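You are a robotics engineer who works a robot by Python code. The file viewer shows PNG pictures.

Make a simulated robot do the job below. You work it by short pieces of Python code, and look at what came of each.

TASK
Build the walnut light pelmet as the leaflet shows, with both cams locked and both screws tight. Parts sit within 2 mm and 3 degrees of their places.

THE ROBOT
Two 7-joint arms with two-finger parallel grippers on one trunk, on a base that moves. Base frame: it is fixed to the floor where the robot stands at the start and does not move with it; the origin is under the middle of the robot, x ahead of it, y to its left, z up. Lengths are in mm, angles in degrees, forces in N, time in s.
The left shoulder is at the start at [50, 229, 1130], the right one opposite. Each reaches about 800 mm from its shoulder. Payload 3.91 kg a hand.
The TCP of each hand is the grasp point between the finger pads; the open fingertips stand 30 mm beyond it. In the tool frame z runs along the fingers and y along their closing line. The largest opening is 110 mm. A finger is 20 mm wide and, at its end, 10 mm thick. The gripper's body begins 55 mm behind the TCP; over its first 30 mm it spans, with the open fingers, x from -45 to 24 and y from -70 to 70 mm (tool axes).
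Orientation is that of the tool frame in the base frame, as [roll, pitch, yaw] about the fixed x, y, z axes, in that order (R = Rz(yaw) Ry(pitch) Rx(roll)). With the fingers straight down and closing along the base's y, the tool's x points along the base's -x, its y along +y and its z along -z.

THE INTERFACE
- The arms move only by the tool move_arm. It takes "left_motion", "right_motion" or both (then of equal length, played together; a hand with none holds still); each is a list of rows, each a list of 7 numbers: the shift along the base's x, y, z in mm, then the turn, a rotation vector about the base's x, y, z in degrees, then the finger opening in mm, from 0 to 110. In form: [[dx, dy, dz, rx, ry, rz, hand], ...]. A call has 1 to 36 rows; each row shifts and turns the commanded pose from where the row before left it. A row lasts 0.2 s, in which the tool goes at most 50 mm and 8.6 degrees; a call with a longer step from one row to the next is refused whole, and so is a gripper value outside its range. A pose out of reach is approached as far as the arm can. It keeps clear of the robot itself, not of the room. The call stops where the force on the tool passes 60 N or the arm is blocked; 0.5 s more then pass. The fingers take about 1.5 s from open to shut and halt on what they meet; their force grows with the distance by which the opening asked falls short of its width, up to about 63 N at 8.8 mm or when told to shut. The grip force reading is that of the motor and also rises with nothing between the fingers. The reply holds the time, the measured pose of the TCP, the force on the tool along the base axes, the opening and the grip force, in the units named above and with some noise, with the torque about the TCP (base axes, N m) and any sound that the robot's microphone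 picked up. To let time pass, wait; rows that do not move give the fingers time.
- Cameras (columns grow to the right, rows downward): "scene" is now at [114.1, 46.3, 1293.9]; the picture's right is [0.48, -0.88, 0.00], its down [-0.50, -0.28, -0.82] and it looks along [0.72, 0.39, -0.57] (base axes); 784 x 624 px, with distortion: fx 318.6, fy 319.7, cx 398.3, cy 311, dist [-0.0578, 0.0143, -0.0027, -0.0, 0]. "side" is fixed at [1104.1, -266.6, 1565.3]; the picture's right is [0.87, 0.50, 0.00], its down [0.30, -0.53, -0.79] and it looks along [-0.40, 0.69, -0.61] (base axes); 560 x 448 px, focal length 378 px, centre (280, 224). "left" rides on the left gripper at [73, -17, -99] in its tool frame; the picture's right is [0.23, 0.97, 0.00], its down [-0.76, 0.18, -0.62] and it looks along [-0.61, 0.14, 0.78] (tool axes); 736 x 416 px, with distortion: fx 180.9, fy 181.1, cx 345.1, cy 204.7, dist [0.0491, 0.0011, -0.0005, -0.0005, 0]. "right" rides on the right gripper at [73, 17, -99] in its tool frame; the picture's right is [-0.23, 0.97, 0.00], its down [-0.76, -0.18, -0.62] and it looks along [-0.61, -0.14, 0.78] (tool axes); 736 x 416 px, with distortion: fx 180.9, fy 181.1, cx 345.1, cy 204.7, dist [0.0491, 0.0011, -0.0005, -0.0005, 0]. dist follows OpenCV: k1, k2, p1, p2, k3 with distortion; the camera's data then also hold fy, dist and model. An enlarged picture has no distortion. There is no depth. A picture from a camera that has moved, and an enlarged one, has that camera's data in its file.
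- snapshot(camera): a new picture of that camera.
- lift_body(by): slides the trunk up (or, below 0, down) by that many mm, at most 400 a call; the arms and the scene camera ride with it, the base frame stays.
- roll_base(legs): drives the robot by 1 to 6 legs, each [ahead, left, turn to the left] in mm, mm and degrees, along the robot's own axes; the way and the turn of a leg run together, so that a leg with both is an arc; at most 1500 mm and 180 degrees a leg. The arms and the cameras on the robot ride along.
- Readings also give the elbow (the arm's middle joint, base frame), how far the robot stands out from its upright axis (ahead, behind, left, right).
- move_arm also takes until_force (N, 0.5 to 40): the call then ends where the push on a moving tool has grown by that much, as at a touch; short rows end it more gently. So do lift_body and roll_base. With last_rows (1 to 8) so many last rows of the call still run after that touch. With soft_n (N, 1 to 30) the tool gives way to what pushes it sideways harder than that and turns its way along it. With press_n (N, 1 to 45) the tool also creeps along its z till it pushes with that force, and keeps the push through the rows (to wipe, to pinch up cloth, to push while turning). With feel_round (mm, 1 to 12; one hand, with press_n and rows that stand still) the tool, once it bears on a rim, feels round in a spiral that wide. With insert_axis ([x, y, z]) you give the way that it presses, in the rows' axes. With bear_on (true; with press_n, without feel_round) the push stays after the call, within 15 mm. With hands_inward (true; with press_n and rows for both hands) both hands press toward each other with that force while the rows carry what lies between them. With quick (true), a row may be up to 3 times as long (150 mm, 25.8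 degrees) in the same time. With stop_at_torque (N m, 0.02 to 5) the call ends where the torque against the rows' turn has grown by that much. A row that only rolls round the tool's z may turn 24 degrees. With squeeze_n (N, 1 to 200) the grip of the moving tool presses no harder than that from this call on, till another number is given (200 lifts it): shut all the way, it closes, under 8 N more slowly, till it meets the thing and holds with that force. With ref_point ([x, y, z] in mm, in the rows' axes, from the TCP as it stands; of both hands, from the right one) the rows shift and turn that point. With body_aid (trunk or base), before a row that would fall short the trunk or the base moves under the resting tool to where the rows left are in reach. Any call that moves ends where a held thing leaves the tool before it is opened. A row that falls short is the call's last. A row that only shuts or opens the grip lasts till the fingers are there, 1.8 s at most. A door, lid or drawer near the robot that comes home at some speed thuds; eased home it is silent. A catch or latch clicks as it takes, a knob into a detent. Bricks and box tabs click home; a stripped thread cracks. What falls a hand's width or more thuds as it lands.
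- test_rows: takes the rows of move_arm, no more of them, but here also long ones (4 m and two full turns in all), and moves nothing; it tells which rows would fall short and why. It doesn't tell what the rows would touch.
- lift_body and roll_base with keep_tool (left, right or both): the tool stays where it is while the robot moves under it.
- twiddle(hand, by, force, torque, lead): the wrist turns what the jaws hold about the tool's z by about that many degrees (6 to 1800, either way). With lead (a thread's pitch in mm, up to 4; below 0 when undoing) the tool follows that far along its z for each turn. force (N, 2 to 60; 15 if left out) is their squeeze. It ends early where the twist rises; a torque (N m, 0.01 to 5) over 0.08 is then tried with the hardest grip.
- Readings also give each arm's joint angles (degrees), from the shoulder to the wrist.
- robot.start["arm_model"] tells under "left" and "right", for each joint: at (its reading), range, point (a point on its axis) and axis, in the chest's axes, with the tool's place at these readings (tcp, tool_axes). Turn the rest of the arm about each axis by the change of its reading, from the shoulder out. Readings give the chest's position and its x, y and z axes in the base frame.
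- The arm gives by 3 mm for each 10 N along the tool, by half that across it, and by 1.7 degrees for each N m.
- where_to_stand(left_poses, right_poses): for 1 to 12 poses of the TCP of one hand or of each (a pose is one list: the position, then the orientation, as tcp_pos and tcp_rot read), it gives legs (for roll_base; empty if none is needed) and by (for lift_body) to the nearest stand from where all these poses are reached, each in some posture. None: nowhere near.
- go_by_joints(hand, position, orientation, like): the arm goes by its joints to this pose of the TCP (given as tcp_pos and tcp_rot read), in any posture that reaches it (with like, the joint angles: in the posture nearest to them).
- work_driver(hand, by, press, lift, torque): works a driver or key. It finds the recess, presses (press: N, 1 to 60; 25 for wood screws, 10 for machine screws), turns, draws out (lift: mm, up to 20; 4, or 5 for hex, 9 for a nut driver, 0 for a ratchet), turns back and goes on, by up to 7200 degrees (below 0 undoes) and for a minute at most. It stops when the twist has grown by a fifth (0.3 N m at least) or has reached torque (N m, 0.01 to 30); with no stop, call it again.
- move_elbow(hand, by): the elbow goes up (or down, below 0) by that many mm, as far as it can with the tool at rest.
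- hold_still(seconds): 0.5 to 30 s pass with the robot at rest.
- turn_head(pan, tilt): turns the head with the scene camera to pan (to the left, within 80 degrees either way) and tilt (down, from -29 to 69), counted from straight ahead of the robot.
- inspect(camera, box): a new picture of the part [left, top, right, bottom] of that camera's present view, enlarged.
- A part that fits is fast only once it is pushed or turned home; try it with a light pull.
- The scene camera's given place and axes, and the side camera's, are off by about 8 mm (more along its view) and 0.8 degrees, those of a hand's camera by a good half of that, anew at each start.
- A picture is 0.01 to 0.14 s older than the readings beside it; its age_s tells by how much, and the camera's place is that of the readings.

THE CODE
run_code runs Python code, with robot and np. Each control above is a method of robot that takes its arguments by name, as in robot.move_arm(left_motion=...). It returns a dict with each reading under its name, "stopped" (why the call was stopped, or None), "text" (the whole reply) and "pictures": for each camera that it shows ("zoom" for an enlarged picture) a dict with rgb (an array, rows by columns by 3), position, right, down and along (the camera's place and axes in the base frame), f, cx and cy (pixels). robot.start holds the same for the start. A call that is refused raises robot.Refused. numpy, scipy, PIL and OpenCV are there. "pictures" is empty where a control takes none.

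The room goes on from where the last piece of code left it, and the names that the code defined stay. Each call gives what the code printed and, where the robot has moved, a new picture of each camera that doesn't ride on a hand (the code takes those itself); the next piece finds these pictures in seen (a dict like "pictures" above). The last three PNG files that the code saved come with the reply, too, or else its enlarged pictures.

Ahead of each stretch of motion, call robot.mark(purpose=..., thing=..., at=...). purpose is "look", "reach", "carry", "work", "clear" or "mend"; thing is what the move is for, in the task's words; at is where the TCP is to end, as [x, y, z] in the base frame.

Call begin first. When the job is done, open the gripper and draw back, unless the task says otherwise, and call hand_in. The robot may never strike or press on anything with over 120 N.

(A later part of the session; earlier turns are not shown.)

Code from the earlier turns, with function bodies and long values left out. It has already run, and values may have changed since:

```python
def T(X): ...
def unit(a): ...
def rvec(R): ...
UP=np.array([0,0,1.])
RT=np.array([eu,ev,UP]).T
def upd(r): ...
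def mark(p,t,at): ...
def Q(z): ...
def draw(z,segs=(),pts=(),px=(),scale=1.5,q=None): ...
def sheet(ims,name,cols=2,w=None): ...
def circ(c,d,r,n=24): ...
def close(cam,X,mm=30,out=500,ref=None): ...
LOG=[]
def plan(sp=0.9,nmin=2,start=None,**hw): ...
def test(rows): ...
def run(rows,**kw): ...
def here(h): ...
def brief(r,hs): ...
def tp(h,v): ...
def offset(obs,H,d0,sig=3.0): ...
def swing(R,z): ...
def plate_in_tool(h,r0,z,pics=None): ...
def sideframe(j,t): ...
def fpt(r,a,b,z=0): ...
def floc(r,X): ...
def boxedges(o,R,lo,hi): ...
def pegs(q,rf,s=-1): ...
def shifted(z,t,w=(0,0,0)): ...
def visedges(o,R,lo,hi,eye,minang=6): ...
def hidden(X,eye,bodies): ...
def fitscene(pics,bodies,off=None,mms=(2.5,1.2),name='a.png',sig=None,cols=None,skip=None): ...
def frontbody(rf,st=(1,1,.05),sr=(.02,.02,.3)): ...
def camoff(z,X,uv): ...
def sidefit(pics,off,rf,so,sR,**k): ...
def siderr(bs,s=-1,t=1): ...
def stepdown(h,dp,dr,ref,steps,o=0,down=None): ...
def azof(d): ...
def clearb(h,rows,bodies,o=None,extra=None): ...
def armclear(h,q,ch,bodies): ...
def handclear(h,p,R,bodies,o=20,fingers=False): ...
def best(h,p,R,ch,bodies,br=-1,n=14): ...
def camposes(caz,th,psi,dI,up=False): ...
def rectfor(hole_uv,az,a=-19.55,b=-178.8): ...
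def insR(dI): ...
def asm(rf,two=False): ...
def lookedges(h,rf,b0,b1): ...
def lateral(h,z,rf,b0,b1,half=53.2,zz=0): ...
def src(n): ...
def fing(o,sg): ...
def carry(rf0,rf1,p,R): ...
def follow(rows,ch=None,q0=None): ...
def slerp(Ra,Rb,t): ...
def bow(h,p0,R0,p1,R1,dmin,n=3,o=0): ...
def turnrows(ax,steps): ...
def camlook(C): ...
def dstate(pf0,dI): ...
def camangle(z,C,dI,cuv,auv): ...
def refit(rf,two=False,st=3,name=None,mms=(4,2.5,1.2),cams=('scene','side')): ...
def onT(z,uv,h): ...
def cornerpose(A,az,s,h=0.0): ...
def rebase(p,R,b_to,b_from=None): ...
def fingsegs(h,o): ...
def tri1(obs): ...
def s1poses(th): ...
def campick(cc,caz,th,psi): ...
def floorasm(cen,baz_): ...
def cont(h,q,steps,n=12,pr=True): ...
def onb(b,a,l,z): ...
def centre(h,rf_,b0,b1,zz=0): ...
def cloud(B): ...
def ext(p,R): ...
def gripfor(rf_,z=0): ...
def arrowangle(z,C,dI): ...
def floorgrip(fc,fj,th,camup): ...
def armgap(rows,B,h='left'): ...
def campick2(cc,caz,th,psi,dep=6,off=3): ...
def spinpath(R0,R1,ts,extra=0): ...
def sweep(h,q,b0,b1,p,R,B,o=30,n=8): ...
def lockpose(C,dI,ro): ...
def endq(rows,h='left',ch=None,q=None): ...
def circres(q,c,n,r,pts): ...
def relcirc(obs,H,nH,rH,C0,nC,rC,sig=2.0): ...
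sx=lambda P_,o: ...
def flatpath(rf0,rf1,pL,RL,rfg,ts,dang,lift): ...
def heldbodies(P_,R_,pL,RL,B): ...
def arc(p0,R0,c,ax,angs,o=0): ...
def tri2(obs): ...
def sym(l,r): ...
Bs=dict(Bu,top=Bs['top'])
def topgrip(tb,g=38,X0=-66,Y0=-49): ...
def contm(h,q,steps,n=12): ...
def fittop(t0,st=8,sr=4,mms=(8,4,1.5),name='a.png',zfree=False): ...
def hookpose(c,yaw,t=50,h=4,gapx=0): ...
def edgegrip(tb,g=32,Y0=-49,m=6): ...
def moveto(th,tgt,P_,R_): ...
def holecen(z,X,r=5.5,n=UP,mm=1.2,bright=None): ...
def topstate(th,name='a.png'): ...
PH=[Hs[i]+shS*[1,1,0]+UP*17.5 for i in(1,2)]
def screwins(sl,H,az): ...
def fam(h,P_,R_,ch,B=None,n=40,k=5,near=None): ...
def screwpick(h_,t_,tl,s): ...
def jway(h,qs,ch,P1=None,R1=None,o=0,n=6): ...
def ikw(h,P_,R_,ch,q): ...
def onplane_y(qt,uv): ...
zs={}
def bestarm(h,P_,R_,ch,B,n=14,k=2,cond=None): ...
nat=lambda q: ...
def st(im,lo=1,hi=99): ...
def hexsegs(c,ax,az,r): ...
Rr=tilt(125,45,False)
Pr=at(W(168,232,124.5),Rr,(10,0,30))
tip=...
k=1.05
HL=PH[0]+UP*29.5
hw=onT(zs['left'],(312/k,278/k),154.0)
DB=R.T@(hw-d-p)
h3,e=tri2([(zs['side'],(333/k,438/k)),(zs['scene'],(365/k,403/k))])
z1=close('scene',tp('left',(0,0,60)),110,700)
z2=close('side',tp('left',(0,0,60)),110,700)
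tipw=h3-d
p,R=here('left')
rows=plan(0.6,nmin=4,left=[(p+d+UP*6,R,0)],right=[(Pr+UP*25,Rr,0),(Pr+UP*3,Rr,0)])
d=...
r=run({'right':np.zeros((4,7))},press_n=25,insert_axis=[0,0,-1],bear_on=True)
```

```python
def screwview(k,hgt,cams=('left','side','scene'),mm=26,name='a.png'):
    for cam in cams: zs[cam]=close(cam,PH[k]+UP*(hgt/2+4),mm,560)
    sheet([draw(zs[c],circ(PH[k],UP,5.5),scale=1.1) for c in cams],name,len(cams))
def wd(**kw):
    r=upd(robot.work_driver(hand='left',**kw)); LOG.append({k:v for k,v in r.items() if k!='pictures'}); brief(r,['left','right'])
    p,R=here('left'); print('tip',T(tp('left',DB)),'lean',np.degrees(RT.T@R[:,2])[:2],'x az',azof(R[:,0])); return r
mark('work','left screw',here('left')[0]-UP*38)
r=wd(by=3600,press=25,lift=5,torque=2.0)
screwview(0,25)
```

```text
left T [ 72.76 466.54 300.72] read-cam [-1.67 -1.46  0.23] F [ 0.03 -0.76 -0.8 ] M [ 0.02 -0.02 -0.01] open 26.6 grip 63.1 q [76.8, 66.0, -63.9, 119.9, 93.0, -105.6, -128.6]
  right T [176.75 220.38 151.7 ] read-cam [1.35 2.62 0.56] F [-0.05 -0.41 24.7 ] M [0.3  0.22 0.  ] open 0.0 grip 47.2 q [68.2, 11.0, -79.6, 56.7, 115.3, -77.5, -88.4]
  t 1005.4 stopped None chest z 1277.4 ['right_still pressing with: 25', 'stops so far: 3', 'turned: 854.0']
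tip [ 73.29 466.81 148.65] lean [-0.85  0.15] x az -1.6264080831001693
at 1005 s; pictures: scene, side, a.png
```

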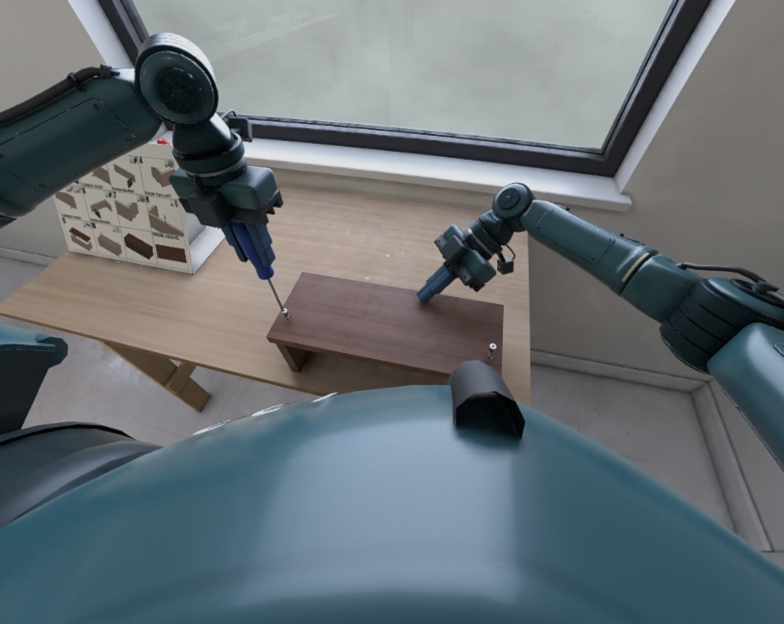

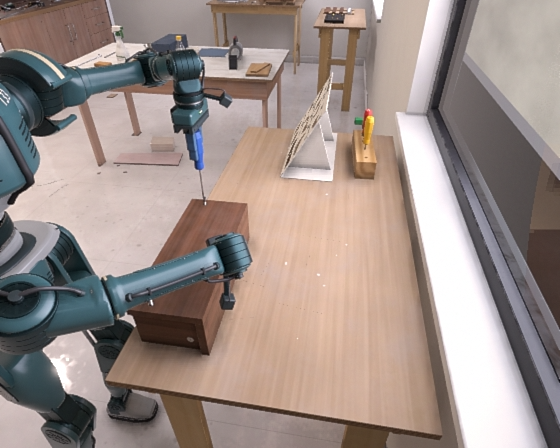

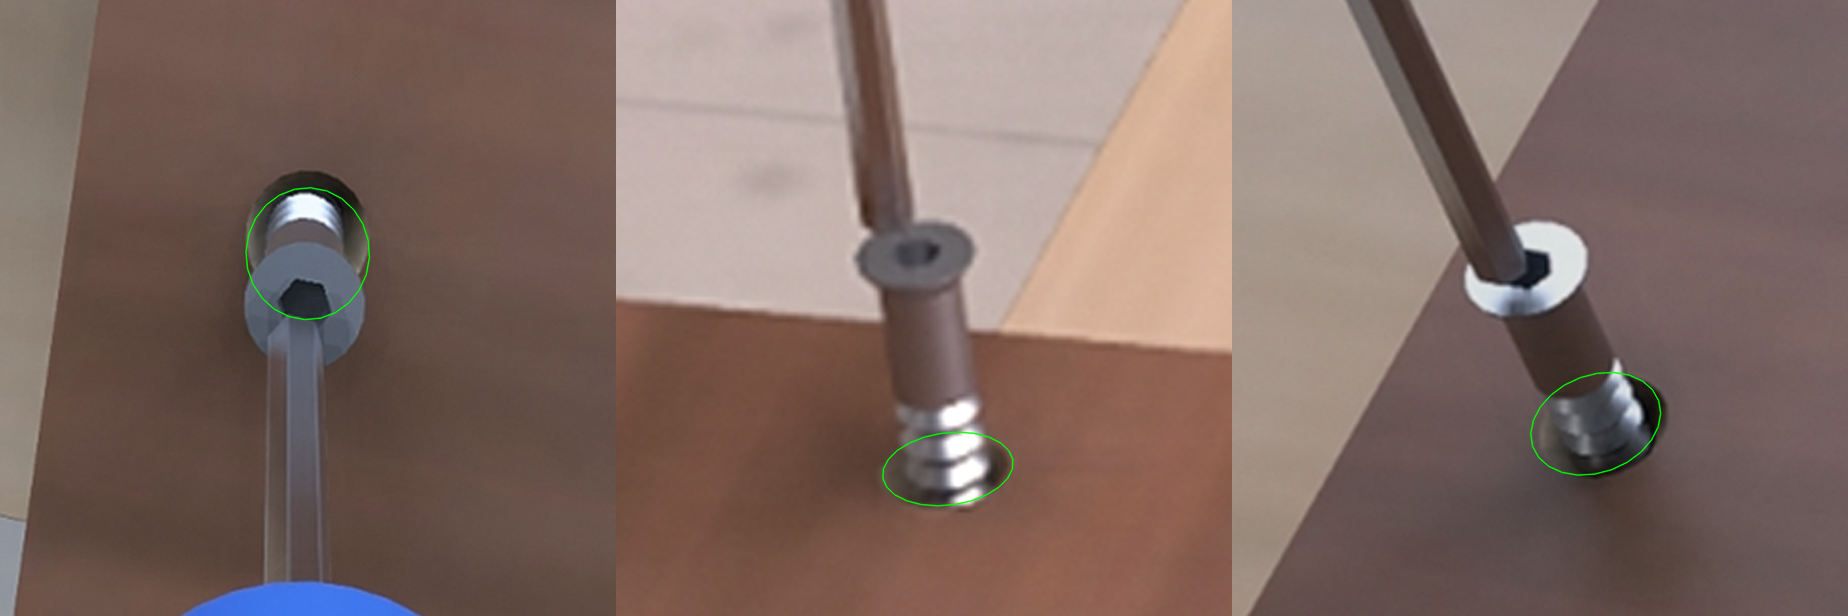

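```python
def recentre(k,hgt,obs,sc=1.1,up=4.0,go=True):
    H=PH[k]+UP*hgt; tip=tp('left',DB)
    ob=[(zs[c],np.array(a)/sc,np.array(b)/sc) for c,(a,b) in obs.items()]
    d=offset(ob,H,H-tip); p,R=here('left')
    if 'side' in obs and 'scene' in obs:
        X,e=tri2([(zs[c],np.array(obs[c][0])/sc) for c in('side','scene')]); print('head',T(X),e)
    Rn=swing(R,-UP); Pn=(tip+d+UP*up)-Rn@DB
    row=np.r_[Pn-p,rvec(Rn@R.T),0]; print('row',RT.T@row[:3],RT.T@row[3:6])
    if go: return run({'left':np.array([row])})
recentre(0,22.3,{'left':((304,303),(296,345)),'side':((300,256),(270,222)),'scene':((295,269),(268,260))})
screwview(0,25)
```

```text
offset [ 2.21 -0.15 -3.51] prior [ 0.79 -1.04 -1.83] res [ 0.33 -1.01  0.02 -1.76  0.56  1.58  0.34  0.45 -0.56]
head [ 74.18 465.31 146.51] [0.08, 0.08]
row [-0.06  0.23  0.47] [-0.15 -0.85 -0.  ]
  left T [ 72.13 467.68 302.69] read-cam [-0.69 -0.59  0.06] F [ 0.17  0.15 -1.3 ] M [-0.05 -0.04 -0.01] open 26.6 grip 63.1 q [76.7, 66.4, -63.6, 120.1, 92.9, -105.0, -128.5]
  t 1006.0 stopped None chest z 1277.4 ['right_still pressing with: 25', "left joints allow a turn about the tool's z of: [40.0, -300.0]", 'stops so far: 3']
at 1006 s; pictures: scene, side, a.png
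```

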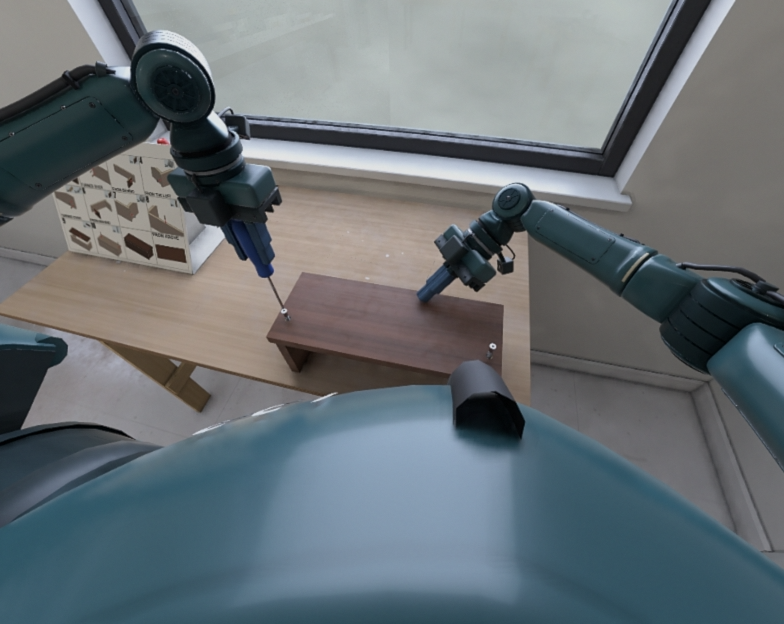

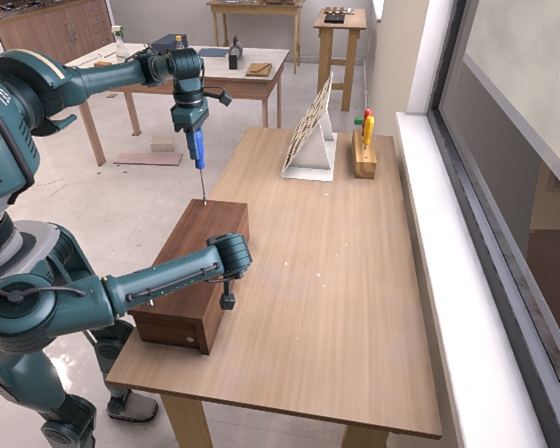

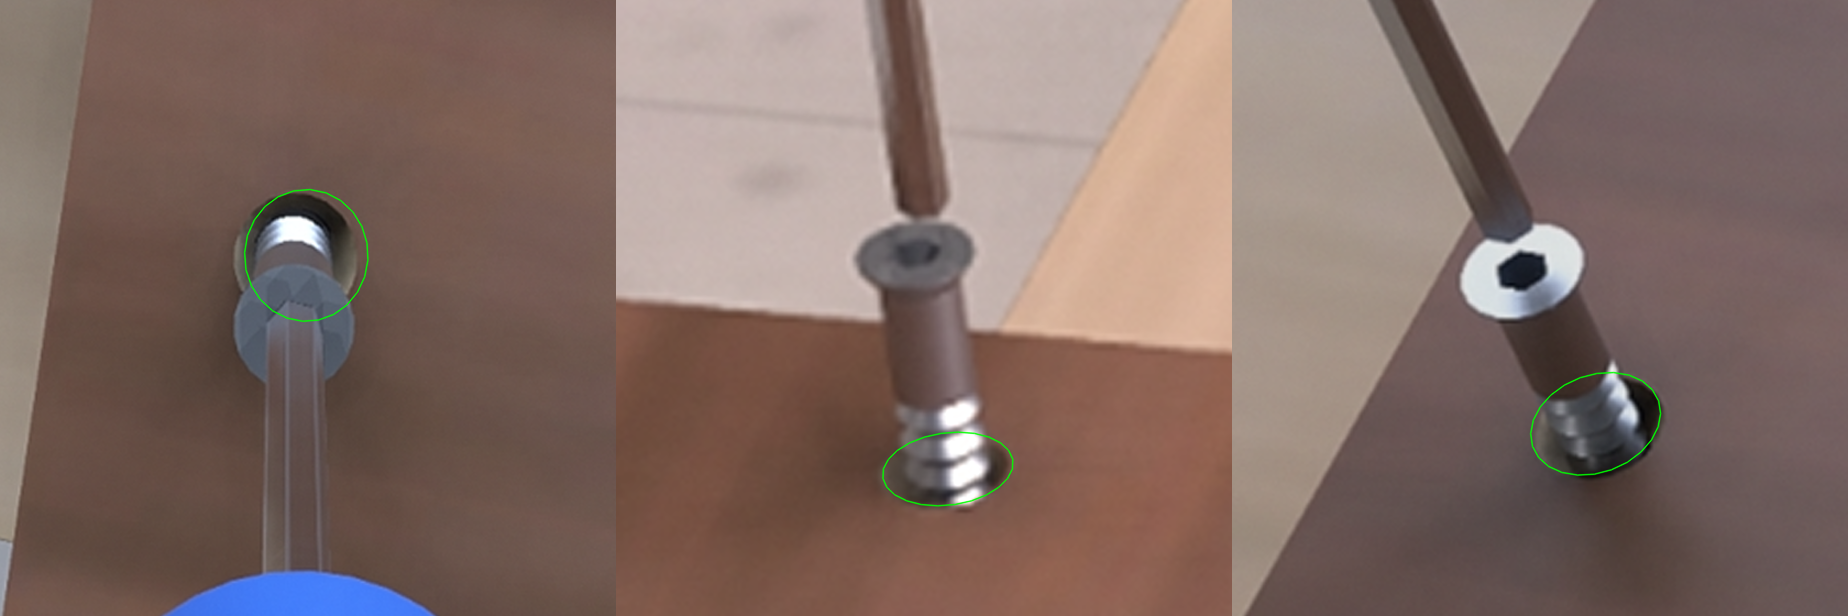

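```python
r=wd(by=3600,press=25,lift=5,torque=2.0)
screwview(0,17,mm=22)
```

```text
left T [ 72.4  467.19 290.38] read-cam [-1.33 -0.5   0.28] F [ 0.66  0.6  -1.7 ] M [ 0.01 -0.    0.  ] open 26.6 grip 63.1 q [65.8, 63.9, -52.6, 120.0, 89.5, -108.8, -112.5]
  right T [177.34 220.72 151.72] read-cam [1.35 2.7  0.53] F [ 0.86  0.85 24.9 ] M [0.34 0.2  0.  ] open 0.0 grip 47.4 q [68.2, 10.9, -79.5, 56.4, 115.3, -77.6, -88.6]
  t 1054.1 stopped None chest z 1277.8 ['right_still pressing with: 25', 'stops so far: 3', 'turned: 966.0']
tip [ 72.92 467.2  138.3 ] lean [-0.83 -0.26] x az 15.018523943723991
at 1054 s; pictures: scene, side, a.png
```

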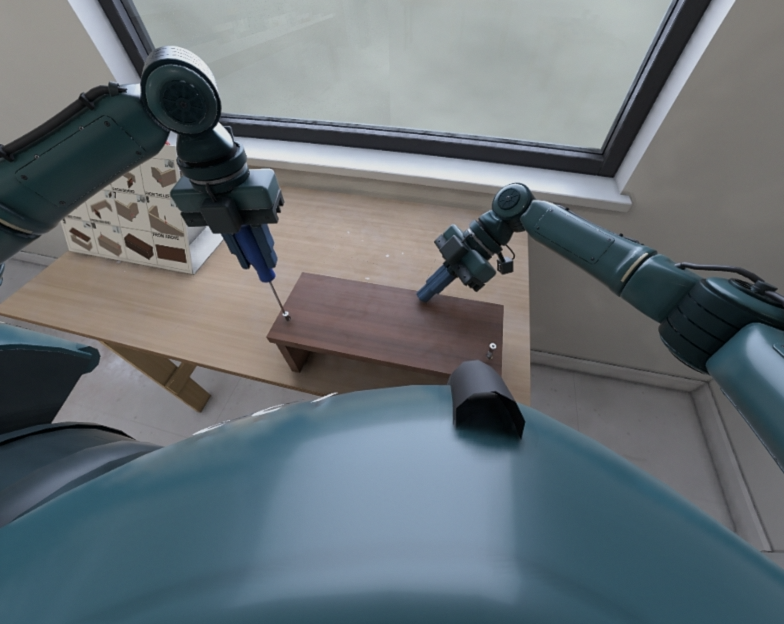

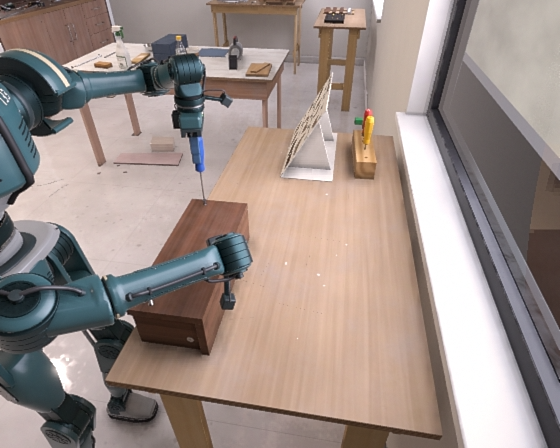

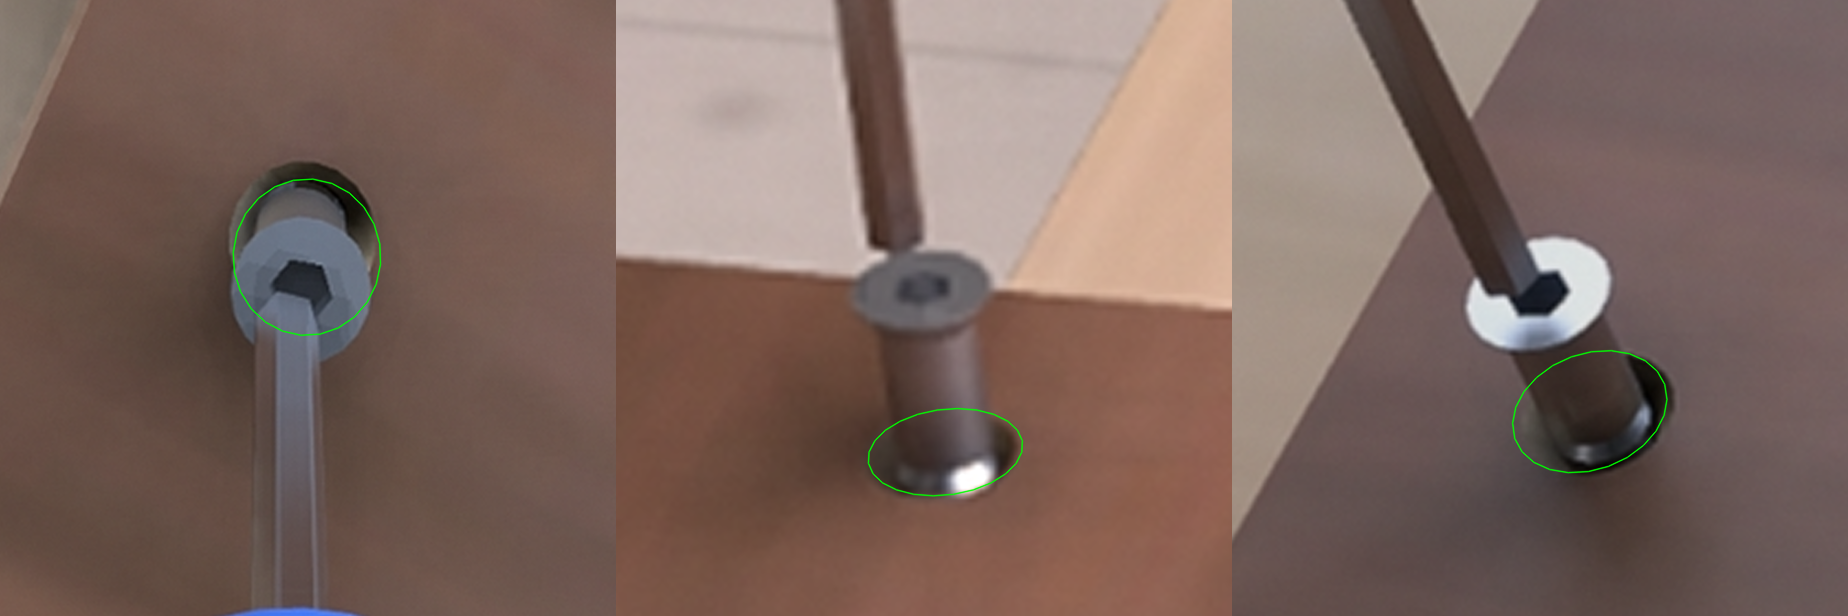

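```python
def updDB(k,hgt,obs,sc=1.1):
    global DB
    H=PH[k]+UP*hgt; X,e=tri2([(zs[c],np.array(obs[c][1])/sc) for c in('side','scene')]); p,R=here('left'); t=R.T@(X-p); print('tip in tool',t,e); DB=np.array([DB[0],DB[1],t[2]])
obs={'left':((301,288),(288,324)),'side':((922-616,289),(896-616,239)),'scene':((1539-1232,293),(1509-1232,273))}
updDB(0,14.2,obs); r=recentre(0,14.2,obs)
r=wd(by=3600,press=25,lift=5,torque=2.0)
screwview(0,9,mm=20)
```

```text
tip in tool [  2.2    1.44 147.51] [0.0, 0.0]
offset [ 1.5  -0.24 -4.1 ] prior [ 1.09 -1.45 -4.12] res [ 0.03 -0.33 -0.11 -0.52  0.32  0.39 -0.02  0.42  0.01]
head [ 74.23 465.41 138.82] [0.09, 0.09]
row [-0.63 -0.91 -0.12] [ 0.26 -0.83 -0.  ]
  left T [ 73.23 466.08 289.64] read-cam [-2.08  0.26  0.92] F [ 0.34 -0.24 -1.3 ] M [-0.01  0.05  0.01] open 26.6 grip 63.0 q [59.5, 61.5, -44.3, 120.6, 86.9, -112.8, -112.4]
  t 1055.0 stopped None chest z 1275.5 ['right_still pressing with: 25', "left joints allow a turn about the tool's z of: [60.0, -280.0]", 'stops so far: 3']
  left T [ 72.69 467.33 283.23] read-cam [-0.39 -0.8   0.23] F [-0.39 -0.17 -0.3 ] M [-0.   -0.01 -0.02] open 26.5 grip 62.4 q [68.7, 64.5, -56.4, 119.7, 90.0, -107.6, -134.9]
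  right T [177.08 220.29 151.76] read-cam [1.3  2.6  0.49] F [ 0.35  0.62 24.4 ] M [ 0.28  0.22 -0.05] open 0.0 grip 47.0 q [68.6, 11.3, -79.3, 57.4, 115.4, -77.8, -87.7]
  t 1104.9 stopped None chest z 1270.1 ['right_still pressing with: 25', 'stops so far: 3', 'turned: 699.0']
tip [ 72.55 467.13 135.69] lean [-1.13  0.07] x az -7.270508855166858
at 1105 s; pictures: scene, side, a.png
```

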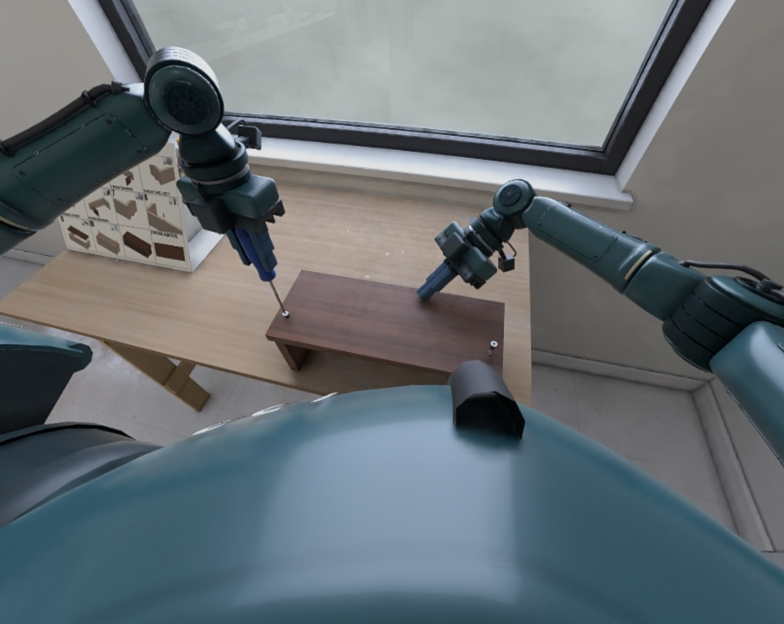

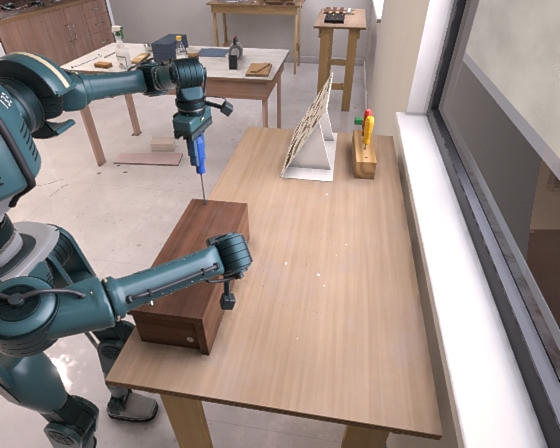

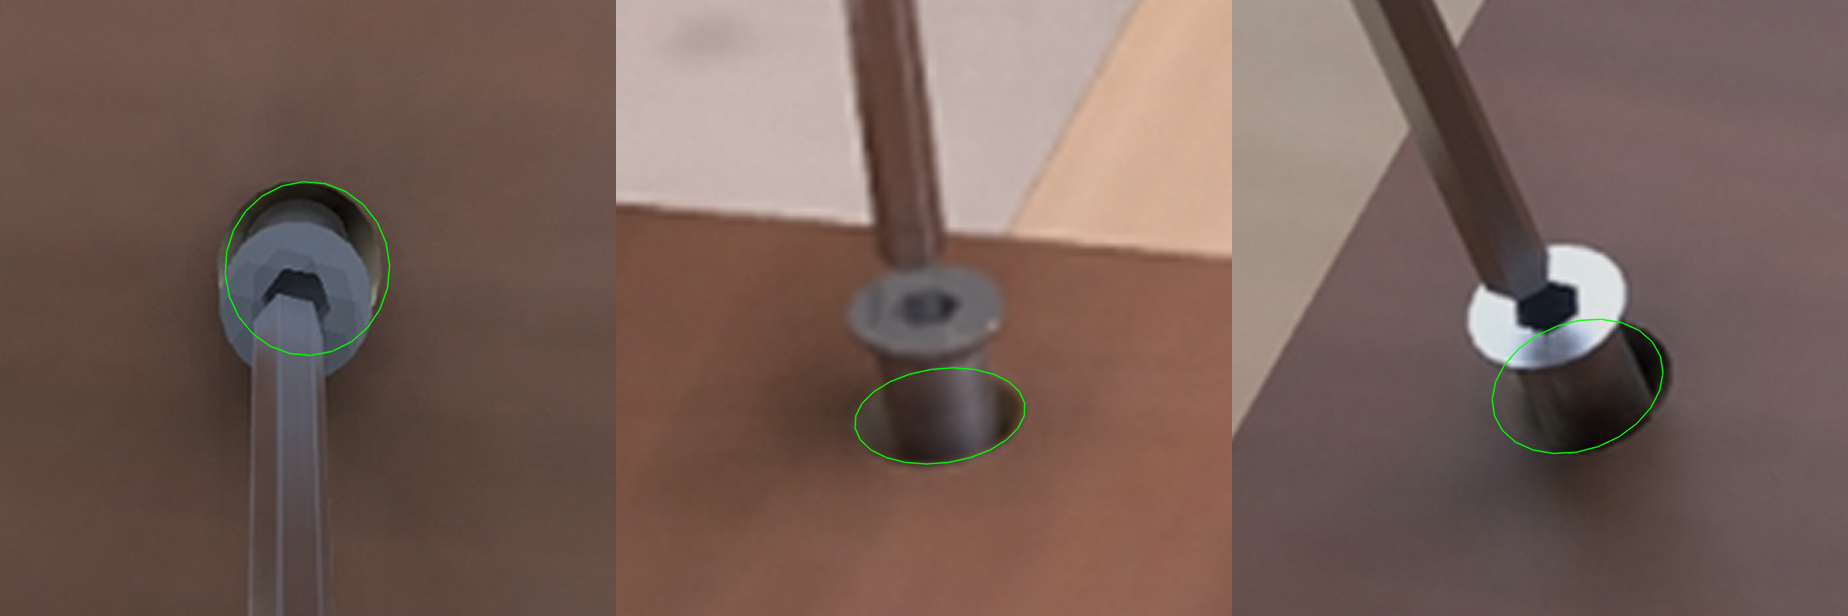

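```python
obs={'left':((296,299),(288,331)),'side':((927-616,309),(910-616,255)),'scene':((1547-1232,306),(1516-1232,273))}
updDB(0,8.4,obs); r=recentre(0,8.4,obs)
r=wd(by=3600,press=25,lift=5,torque=2.0)
screwview(0,3,mm=18)
```

```text
tip in tool [  4.02   1.12 146.05] [0.09, 0.09]
offset [ 0.75 -0.44 -4.1 ] prior [ 1.49 -1.36 -4.24] res [ 0.06 -0.5   0.04 -1.04  0.42  0.89 -0.34  0.2   0.05]
head [ 74.34 465.44 133.1 ] [0.09, 0.09]
row [-2.12 -0.25 -0.13] [-0.07 -1.13  0.  ]
  left T [ 70.62 466.77 281.72] read-cam [-1.71 -1.49  2.24] F [-0.52 -0.23 -1.4 ] M [-0.01  0.04  0.04] open 26.5 grip 62.8 q [58.4, 61.6, -44.1, 121.1, 86.2, -112.4, -134.8]
  t 1105.8 stopped None chest z 1272.5 ['right_still pressing with: 25', "left joints allow a turn about the tool's z of: [30.0, -300.0]", 'stops so far: 3']
  left T [ 69.12 466.98 279.79] read-cam [-0.62 -0.26 -0.94] F [-0.3   0.33 -1.5 ] M [ 0.01 -0.01 -0.01] open 26.5 grip 62.9 q [64.7, 64.8, -53.4, 121.0, 88.3, -107.1, -135.0]
  right T [176.97 220.25 151.77] read-cam [1.45 2.74 0.59] F [ 0.61  0.19 25.1 ] M [0.29 0.19 0.  ] open 0.0 grip 46.9 q [68.4, 11.2, -79.4, 57.0, 115.3, -77.7, -88.1]
  t 1154.6 stopped None chest z 1273.5 ['right_still pressing with: 25', 'stops so far: 3', 'turned: 480.0']
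tip [ 70.91 465.94 133.73] lean [-0.39 -0.25] x az -7.564309018964054
at 1155 s; pictures: scene, side, a.png
```

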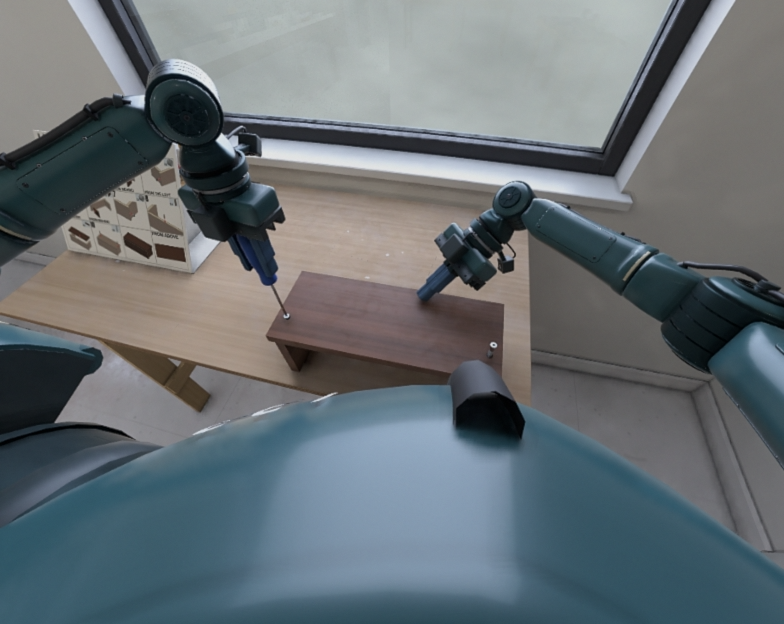

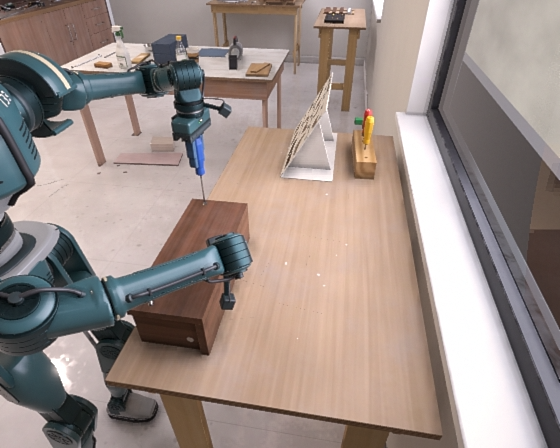

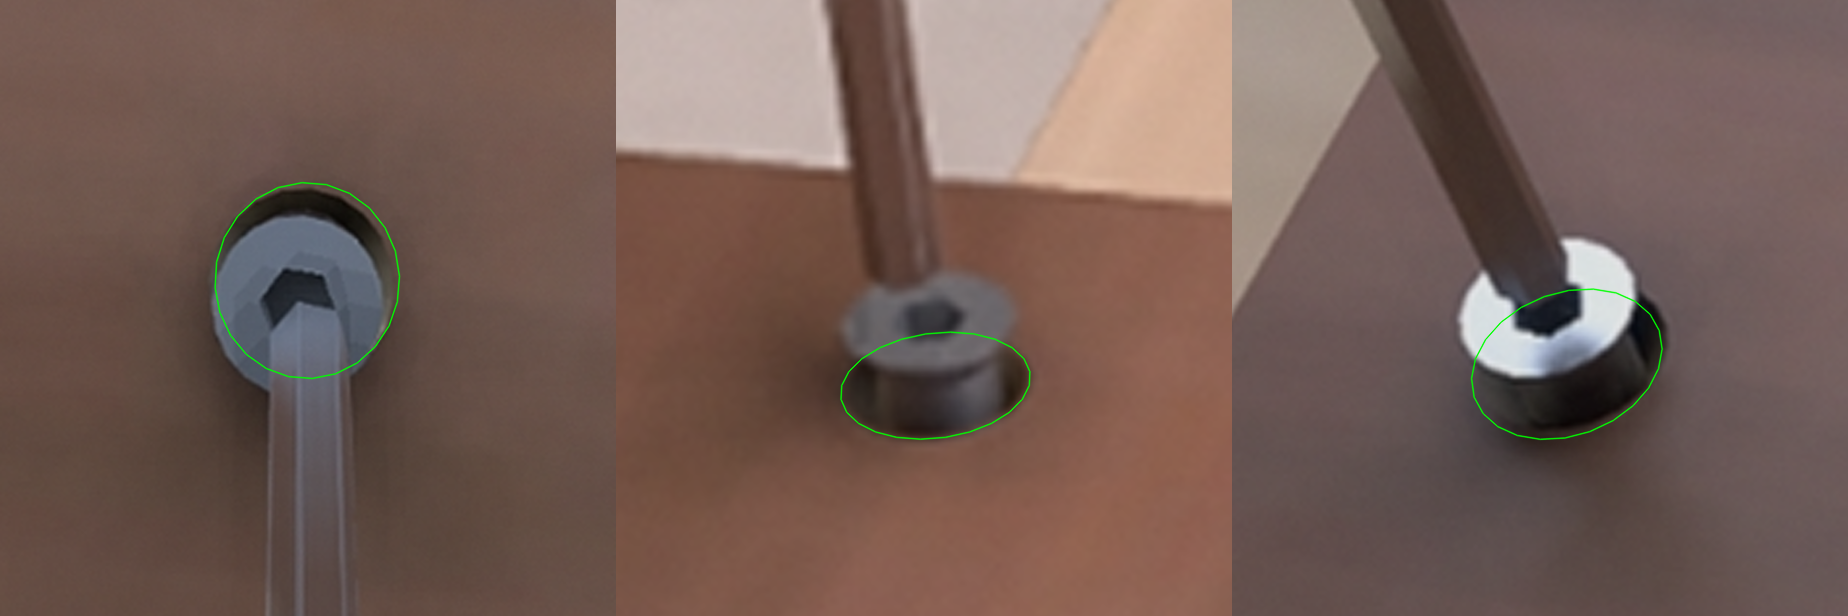

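```python
obs={'left':((297,304),(311,343)),'side':((931-616,322),(903-616,274)),'scene':((1548-1232,307),(1528-1232,276))}
recentre(0,4.4,obs,go=False); updDB(0,4.4,obs)
p,R=here('left')
z1=close('scene',tp('left',(0,0,55)),105,700); z2=close('side',tp('left',(0,0,55)),105,700); z3=close('left',tp('left',(0,0,40)),50,700)
sheet([draw(z_,[(p-R[:,2]*45,p+R[:,2]*146)],scale=0.9) for z_ in (z1,z2,z3)],'a.png',3)
print(LOG[-1]['text'])
```

```text
offset [ 0.93  0.75 -4.14] prior [ 3.16 -0.17 -4.82] res [-0.71 -0.28 -0.   -1.4   1.42  1.   -0.81  0.02  0.23]
head [ 74.54 465.6  129.34] [0.15, 0.15]
row [-0.06  0.11 -0.15] [ 0.25 -0.39 -0.  ]
tip in tool [  5.66   0.55 146.47] [0.41, 0.41]
t: 1154.6
left_tcp_pos: [482.8, 367.1, 1119.4]
left_tcp_rot: [179.8, 0.5, 13.5]
left_ft_force: [-0.4, 0.2, -1.5]
left_wrist_torque: [0.01, -0.01, -0.01]
left_opening: 26.5
left_finger_force: 62.9
left_joint angles: [64.7, 64.8, -53.4, 121.0, 88.3, -107.1, -135.0]
left_elbow: [229.5, 500.8, 1221.1]
right_tcp_pos: [673.3, 179.5, 992.9]
right_tcp_rot: [-178.9, 46.1, -32.9]
right_ft_force: [0.5, 0.4, 25.1]
right_still pressing with: 25
right_wrist_torque: [0.2, 0.28, 0.0]
right_opening: 0.0
right_finger_force: 46.9
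right_joint angles: [68.4, 11.2, -79.4, 57.0, 115.3, -77.7, -88.1]
right_elbow: [651.2, -164.8, 1162.2]
trunk travel left (down, up): [-494.0, 9.0]
robot x, y, heading: [234.9, -37.6, 21.5]
stands out: [615.0, 295.0, 573.0, 339.0]
chest position: [236.8, -36.2, 1273.5]
chest axes: [[0.9315, 0.3638, 0.0019], [-0.3638, 0.9315, 0.0002], [-0.0017, -0.0008, 1.0]]
head pan, tilt: [12.0, 52.0]
stops so far: 3
turned: 480.0
at 1155 s; pictures: a.png
```

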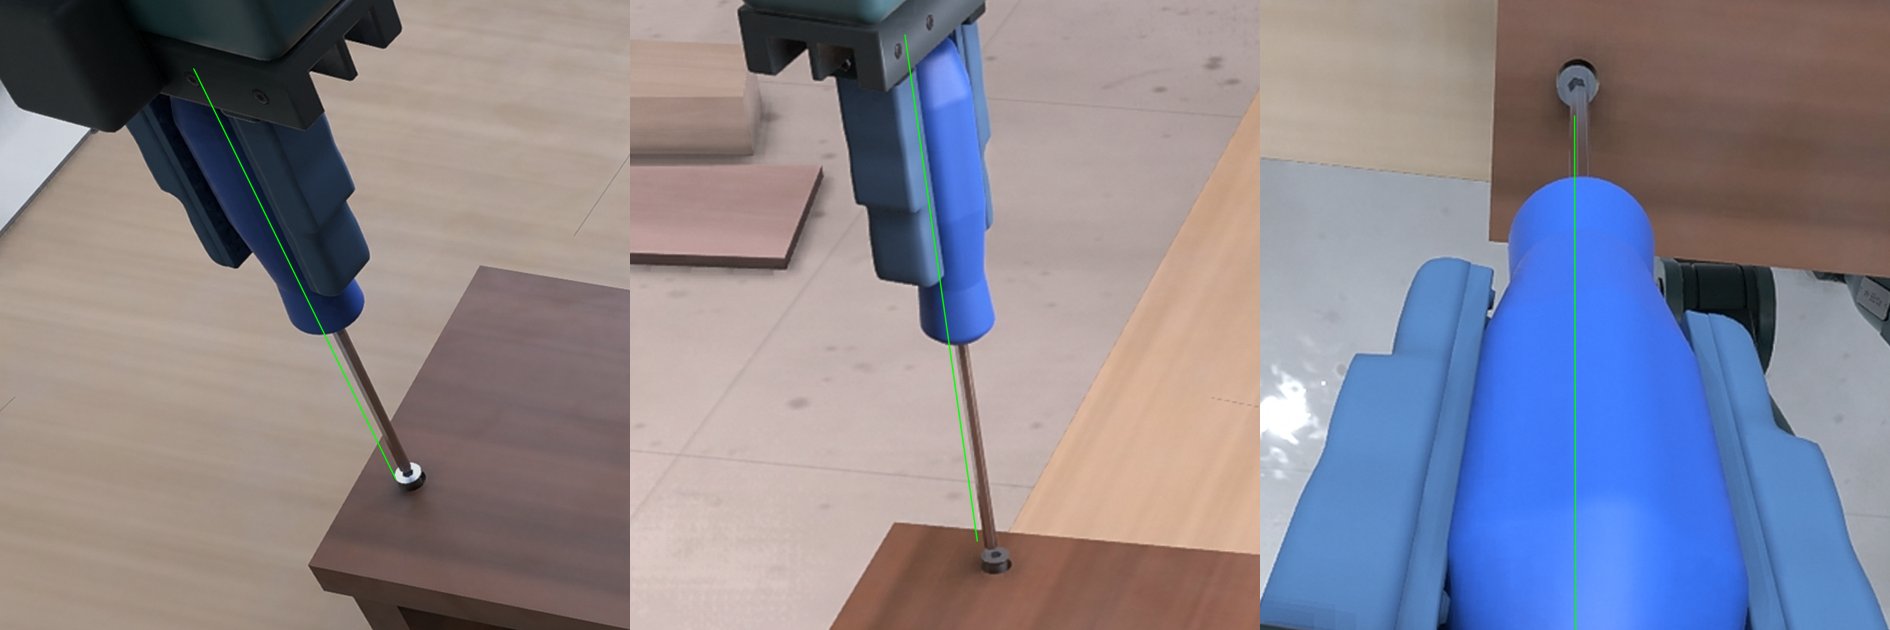

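```python
z2=close('side',tp('left',(0,0,10)),62,900); z3=close('left',tp('left',(0,0,20)),45,900)
q2=Q(z2)
S=[(tp('left',(x_,-13.3,z_)),tp('left',(x_,-13.3,z_+60))) for x_ in(-10,10) for z_ in(-30,)]+[(tp('left',(x_,13.3,-30)),tp('left',(x_,13.3,30))) for x_ in(-10,10)]
sheet([draw(z2,S,scale=1),draw(z3,scale=1)],'a.png')
print(R.T@unit(q2['position']-p))
```

```text
[ 0.45  0.78 -0.44]
at 1155 s; pictures: a.png
```

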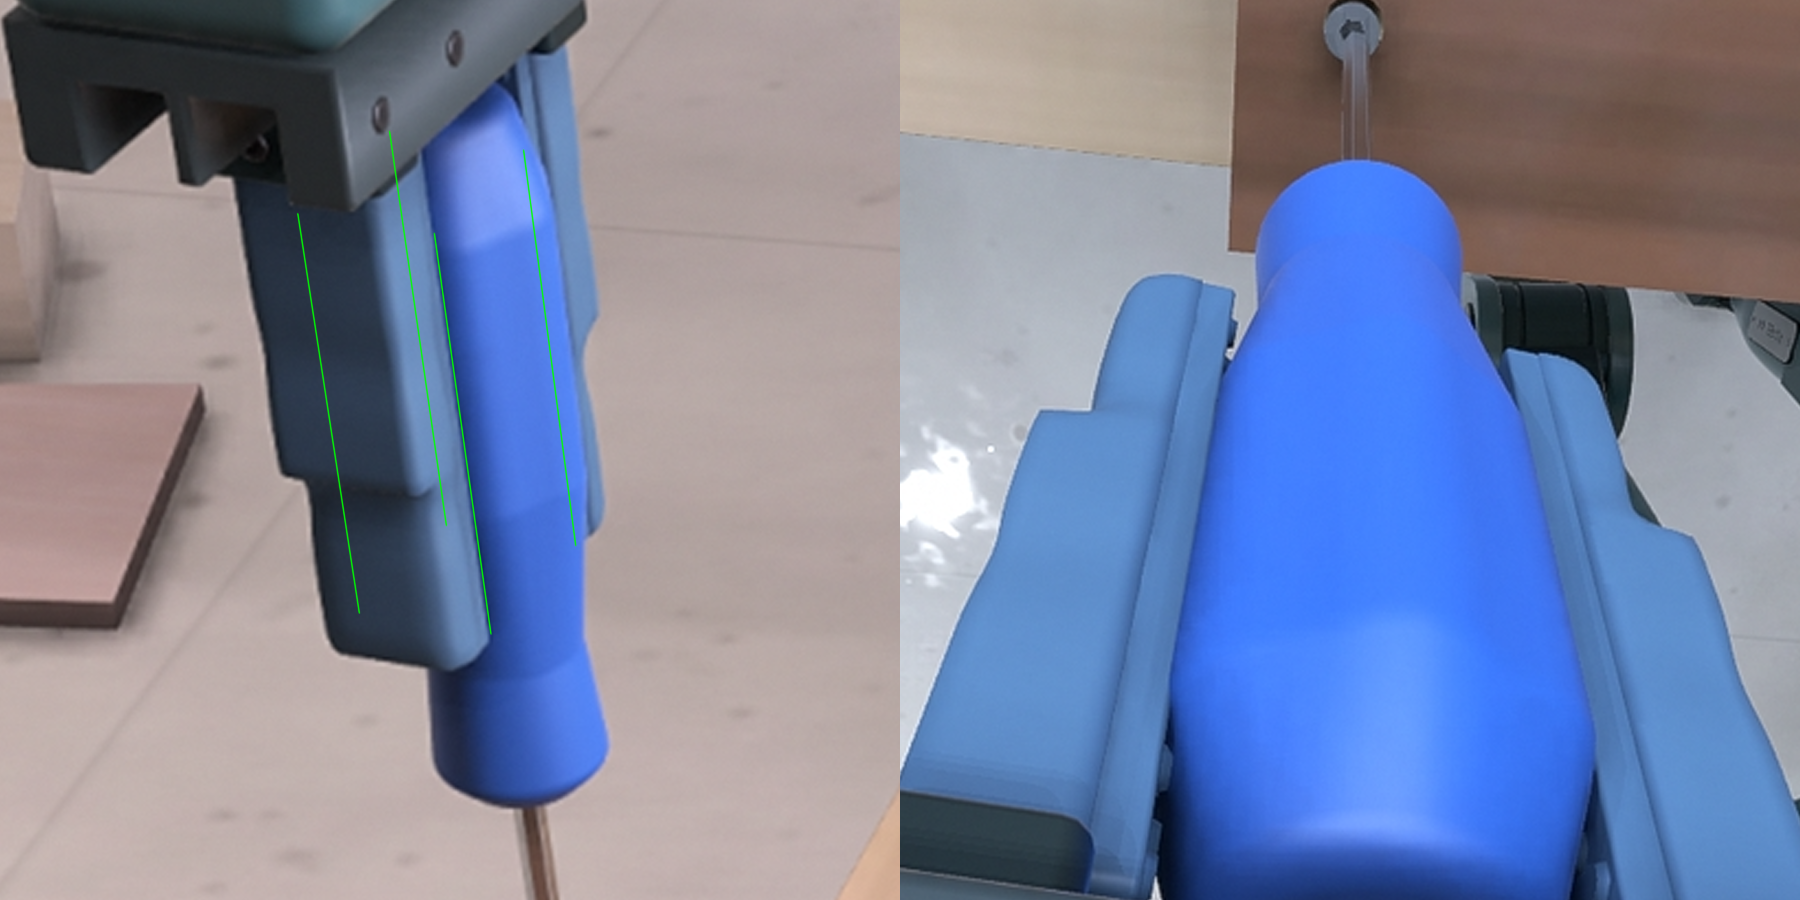

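```python
DB=np.array([5.0,0.5,146.3])
r=wd(by=900,press=25,lift=5,torque=2.0)
screwview(0,0,mm=16)
```

```text
left T [ 72.57 467.56 261.71] read-cam [-0.69 -1.83 -0.56] F [-0.53  0.85 -0.9 ] M [-0.06  0.07  0.01] open 29.4 grip 62.6 q [63.7, 67.4, -55.7, 122.3, 86.5, -100.7, -5.3]
  right T [176.55 220.68 151.72] read-cam [1.35 2.62 0.54] F [-0.04  0.45 23.2 ] M [0.29 0.25 0.01] open 0.0 grip 47.1 q [68.5, 11.2, -79.3, 57.3, 115.3, -77.8, -87.8]
  t 1194.8 stopped the driver slides in the grip chest z 1272.2 ['right_still pressing with: 25', 'stops so far: 3', 'turned: 600.0']
tip [ 75.53 467.27 115.35] lean [ 2.07 -1.85] x az 123.45327147126655
at 1195 s; pictures: scene, side, a.png
```

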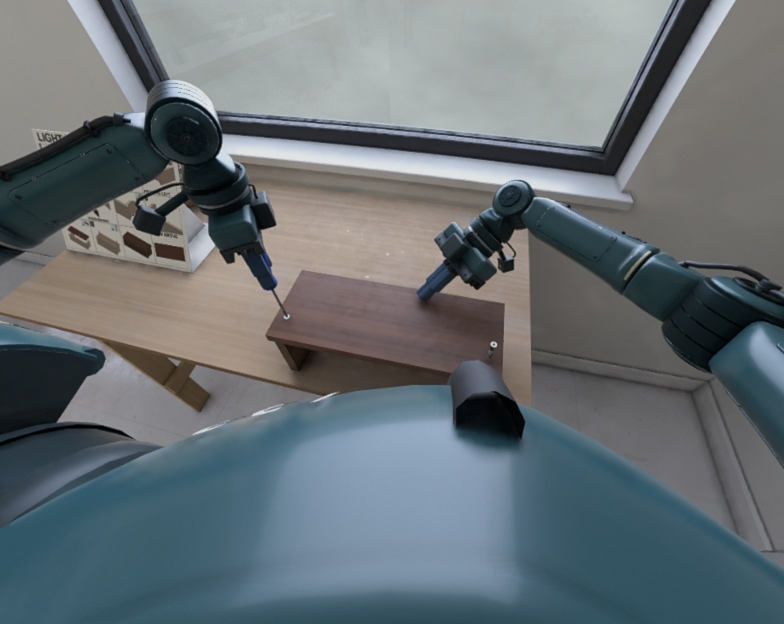

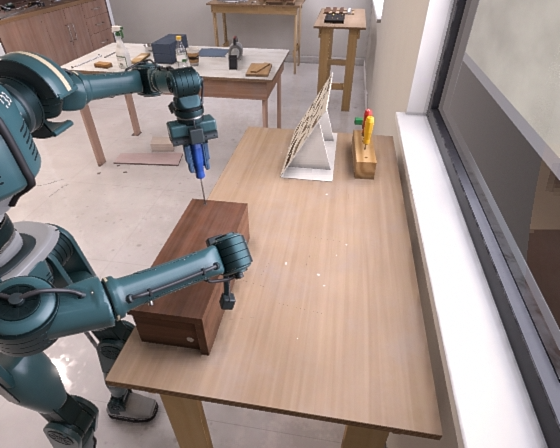

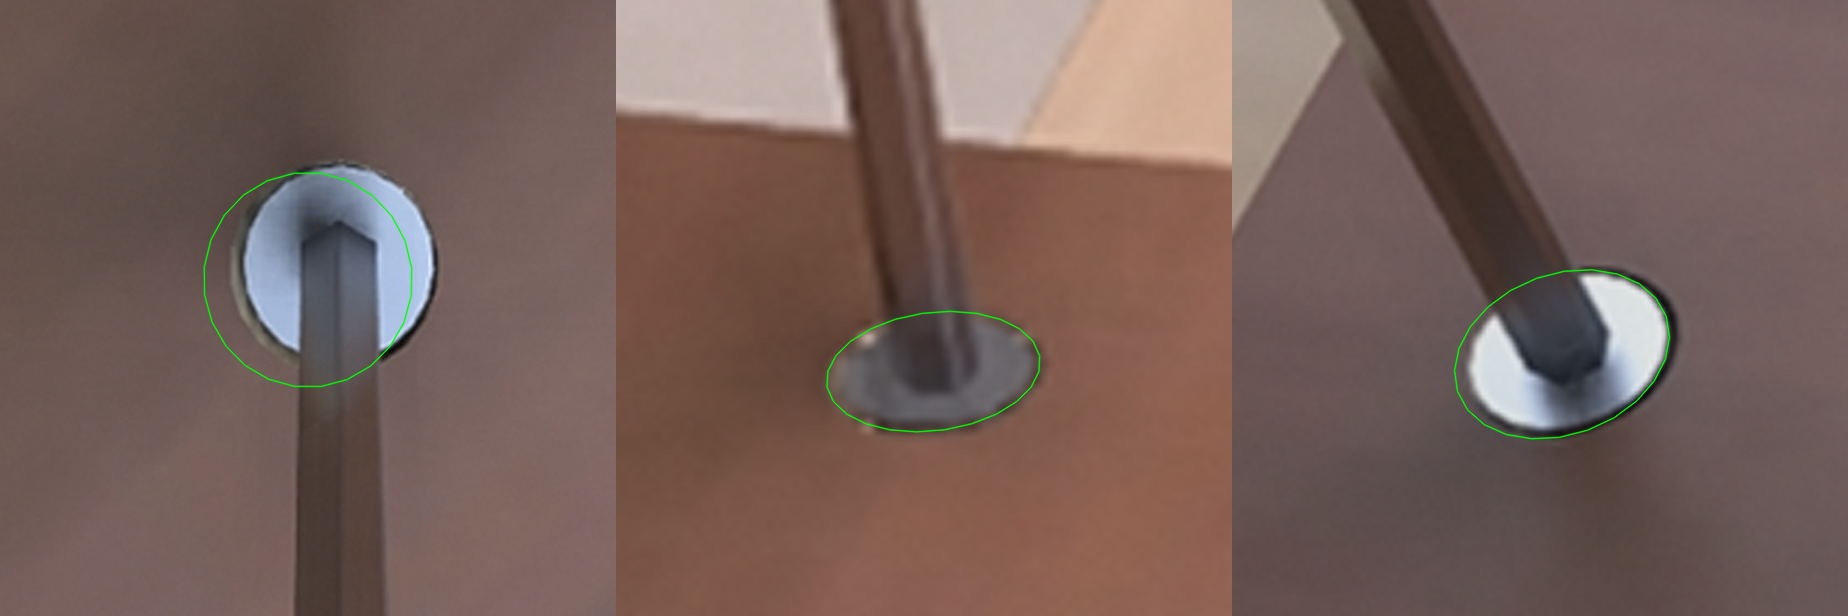

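```python
print(LOG[-1]['text'][-300:]); print({k:v for k,v in LOG[-1].items() if k not in robot.start and k!='text'})
p,R=here('left')
z1=close('scene',tp('left',(0,0,45)),100,700); z2=close('side',tp('left',(0,0,45)),100,700); z3=close('left',tp('left',(0,0,40)),50,700)
sheet([draw(z_,[(p-R[:,2]*55,p+R[:,2]*135)],scale=0.9) for z_ in (z1,z2,z3)],'a.png',3)
print([ (l['t'],l.get('stopped'),l.get('turned'),[ (k,v) for k,v in l.items() if 'twist' in k or 'amiss' in k]) for l in LOG if 'turned' in l])
```

```text
y, heading: [235.0, -37.6, 21.5]
stands out: [615.0, 295.0, 578.0, 339.0]
chest position: [235.7, -36.5, 1272.2]
chest axes: [[0.9315, 0.3638, 0.002], [-0.3638, 0.9315, 0.0002], [-0.0017, -0.0009, 1.0]]
head pan, tilt: [12.0, 52.0]
stops so far: 3
turned: 600.0
stopped: the driver slides in the grip
{'right_still pressing with': 25, 'stops so far': 3, 'turned': 600.0}
[(1005.4, None, 854.0, []), (1054.1, None, 966.0, []), (1104.9, None, 699.0, []), (1154.6, None, 480.0, []), (1194.8, 'the driver slides in the grip', 600.0, [])]
at 1195 s; pictures: a.png
```

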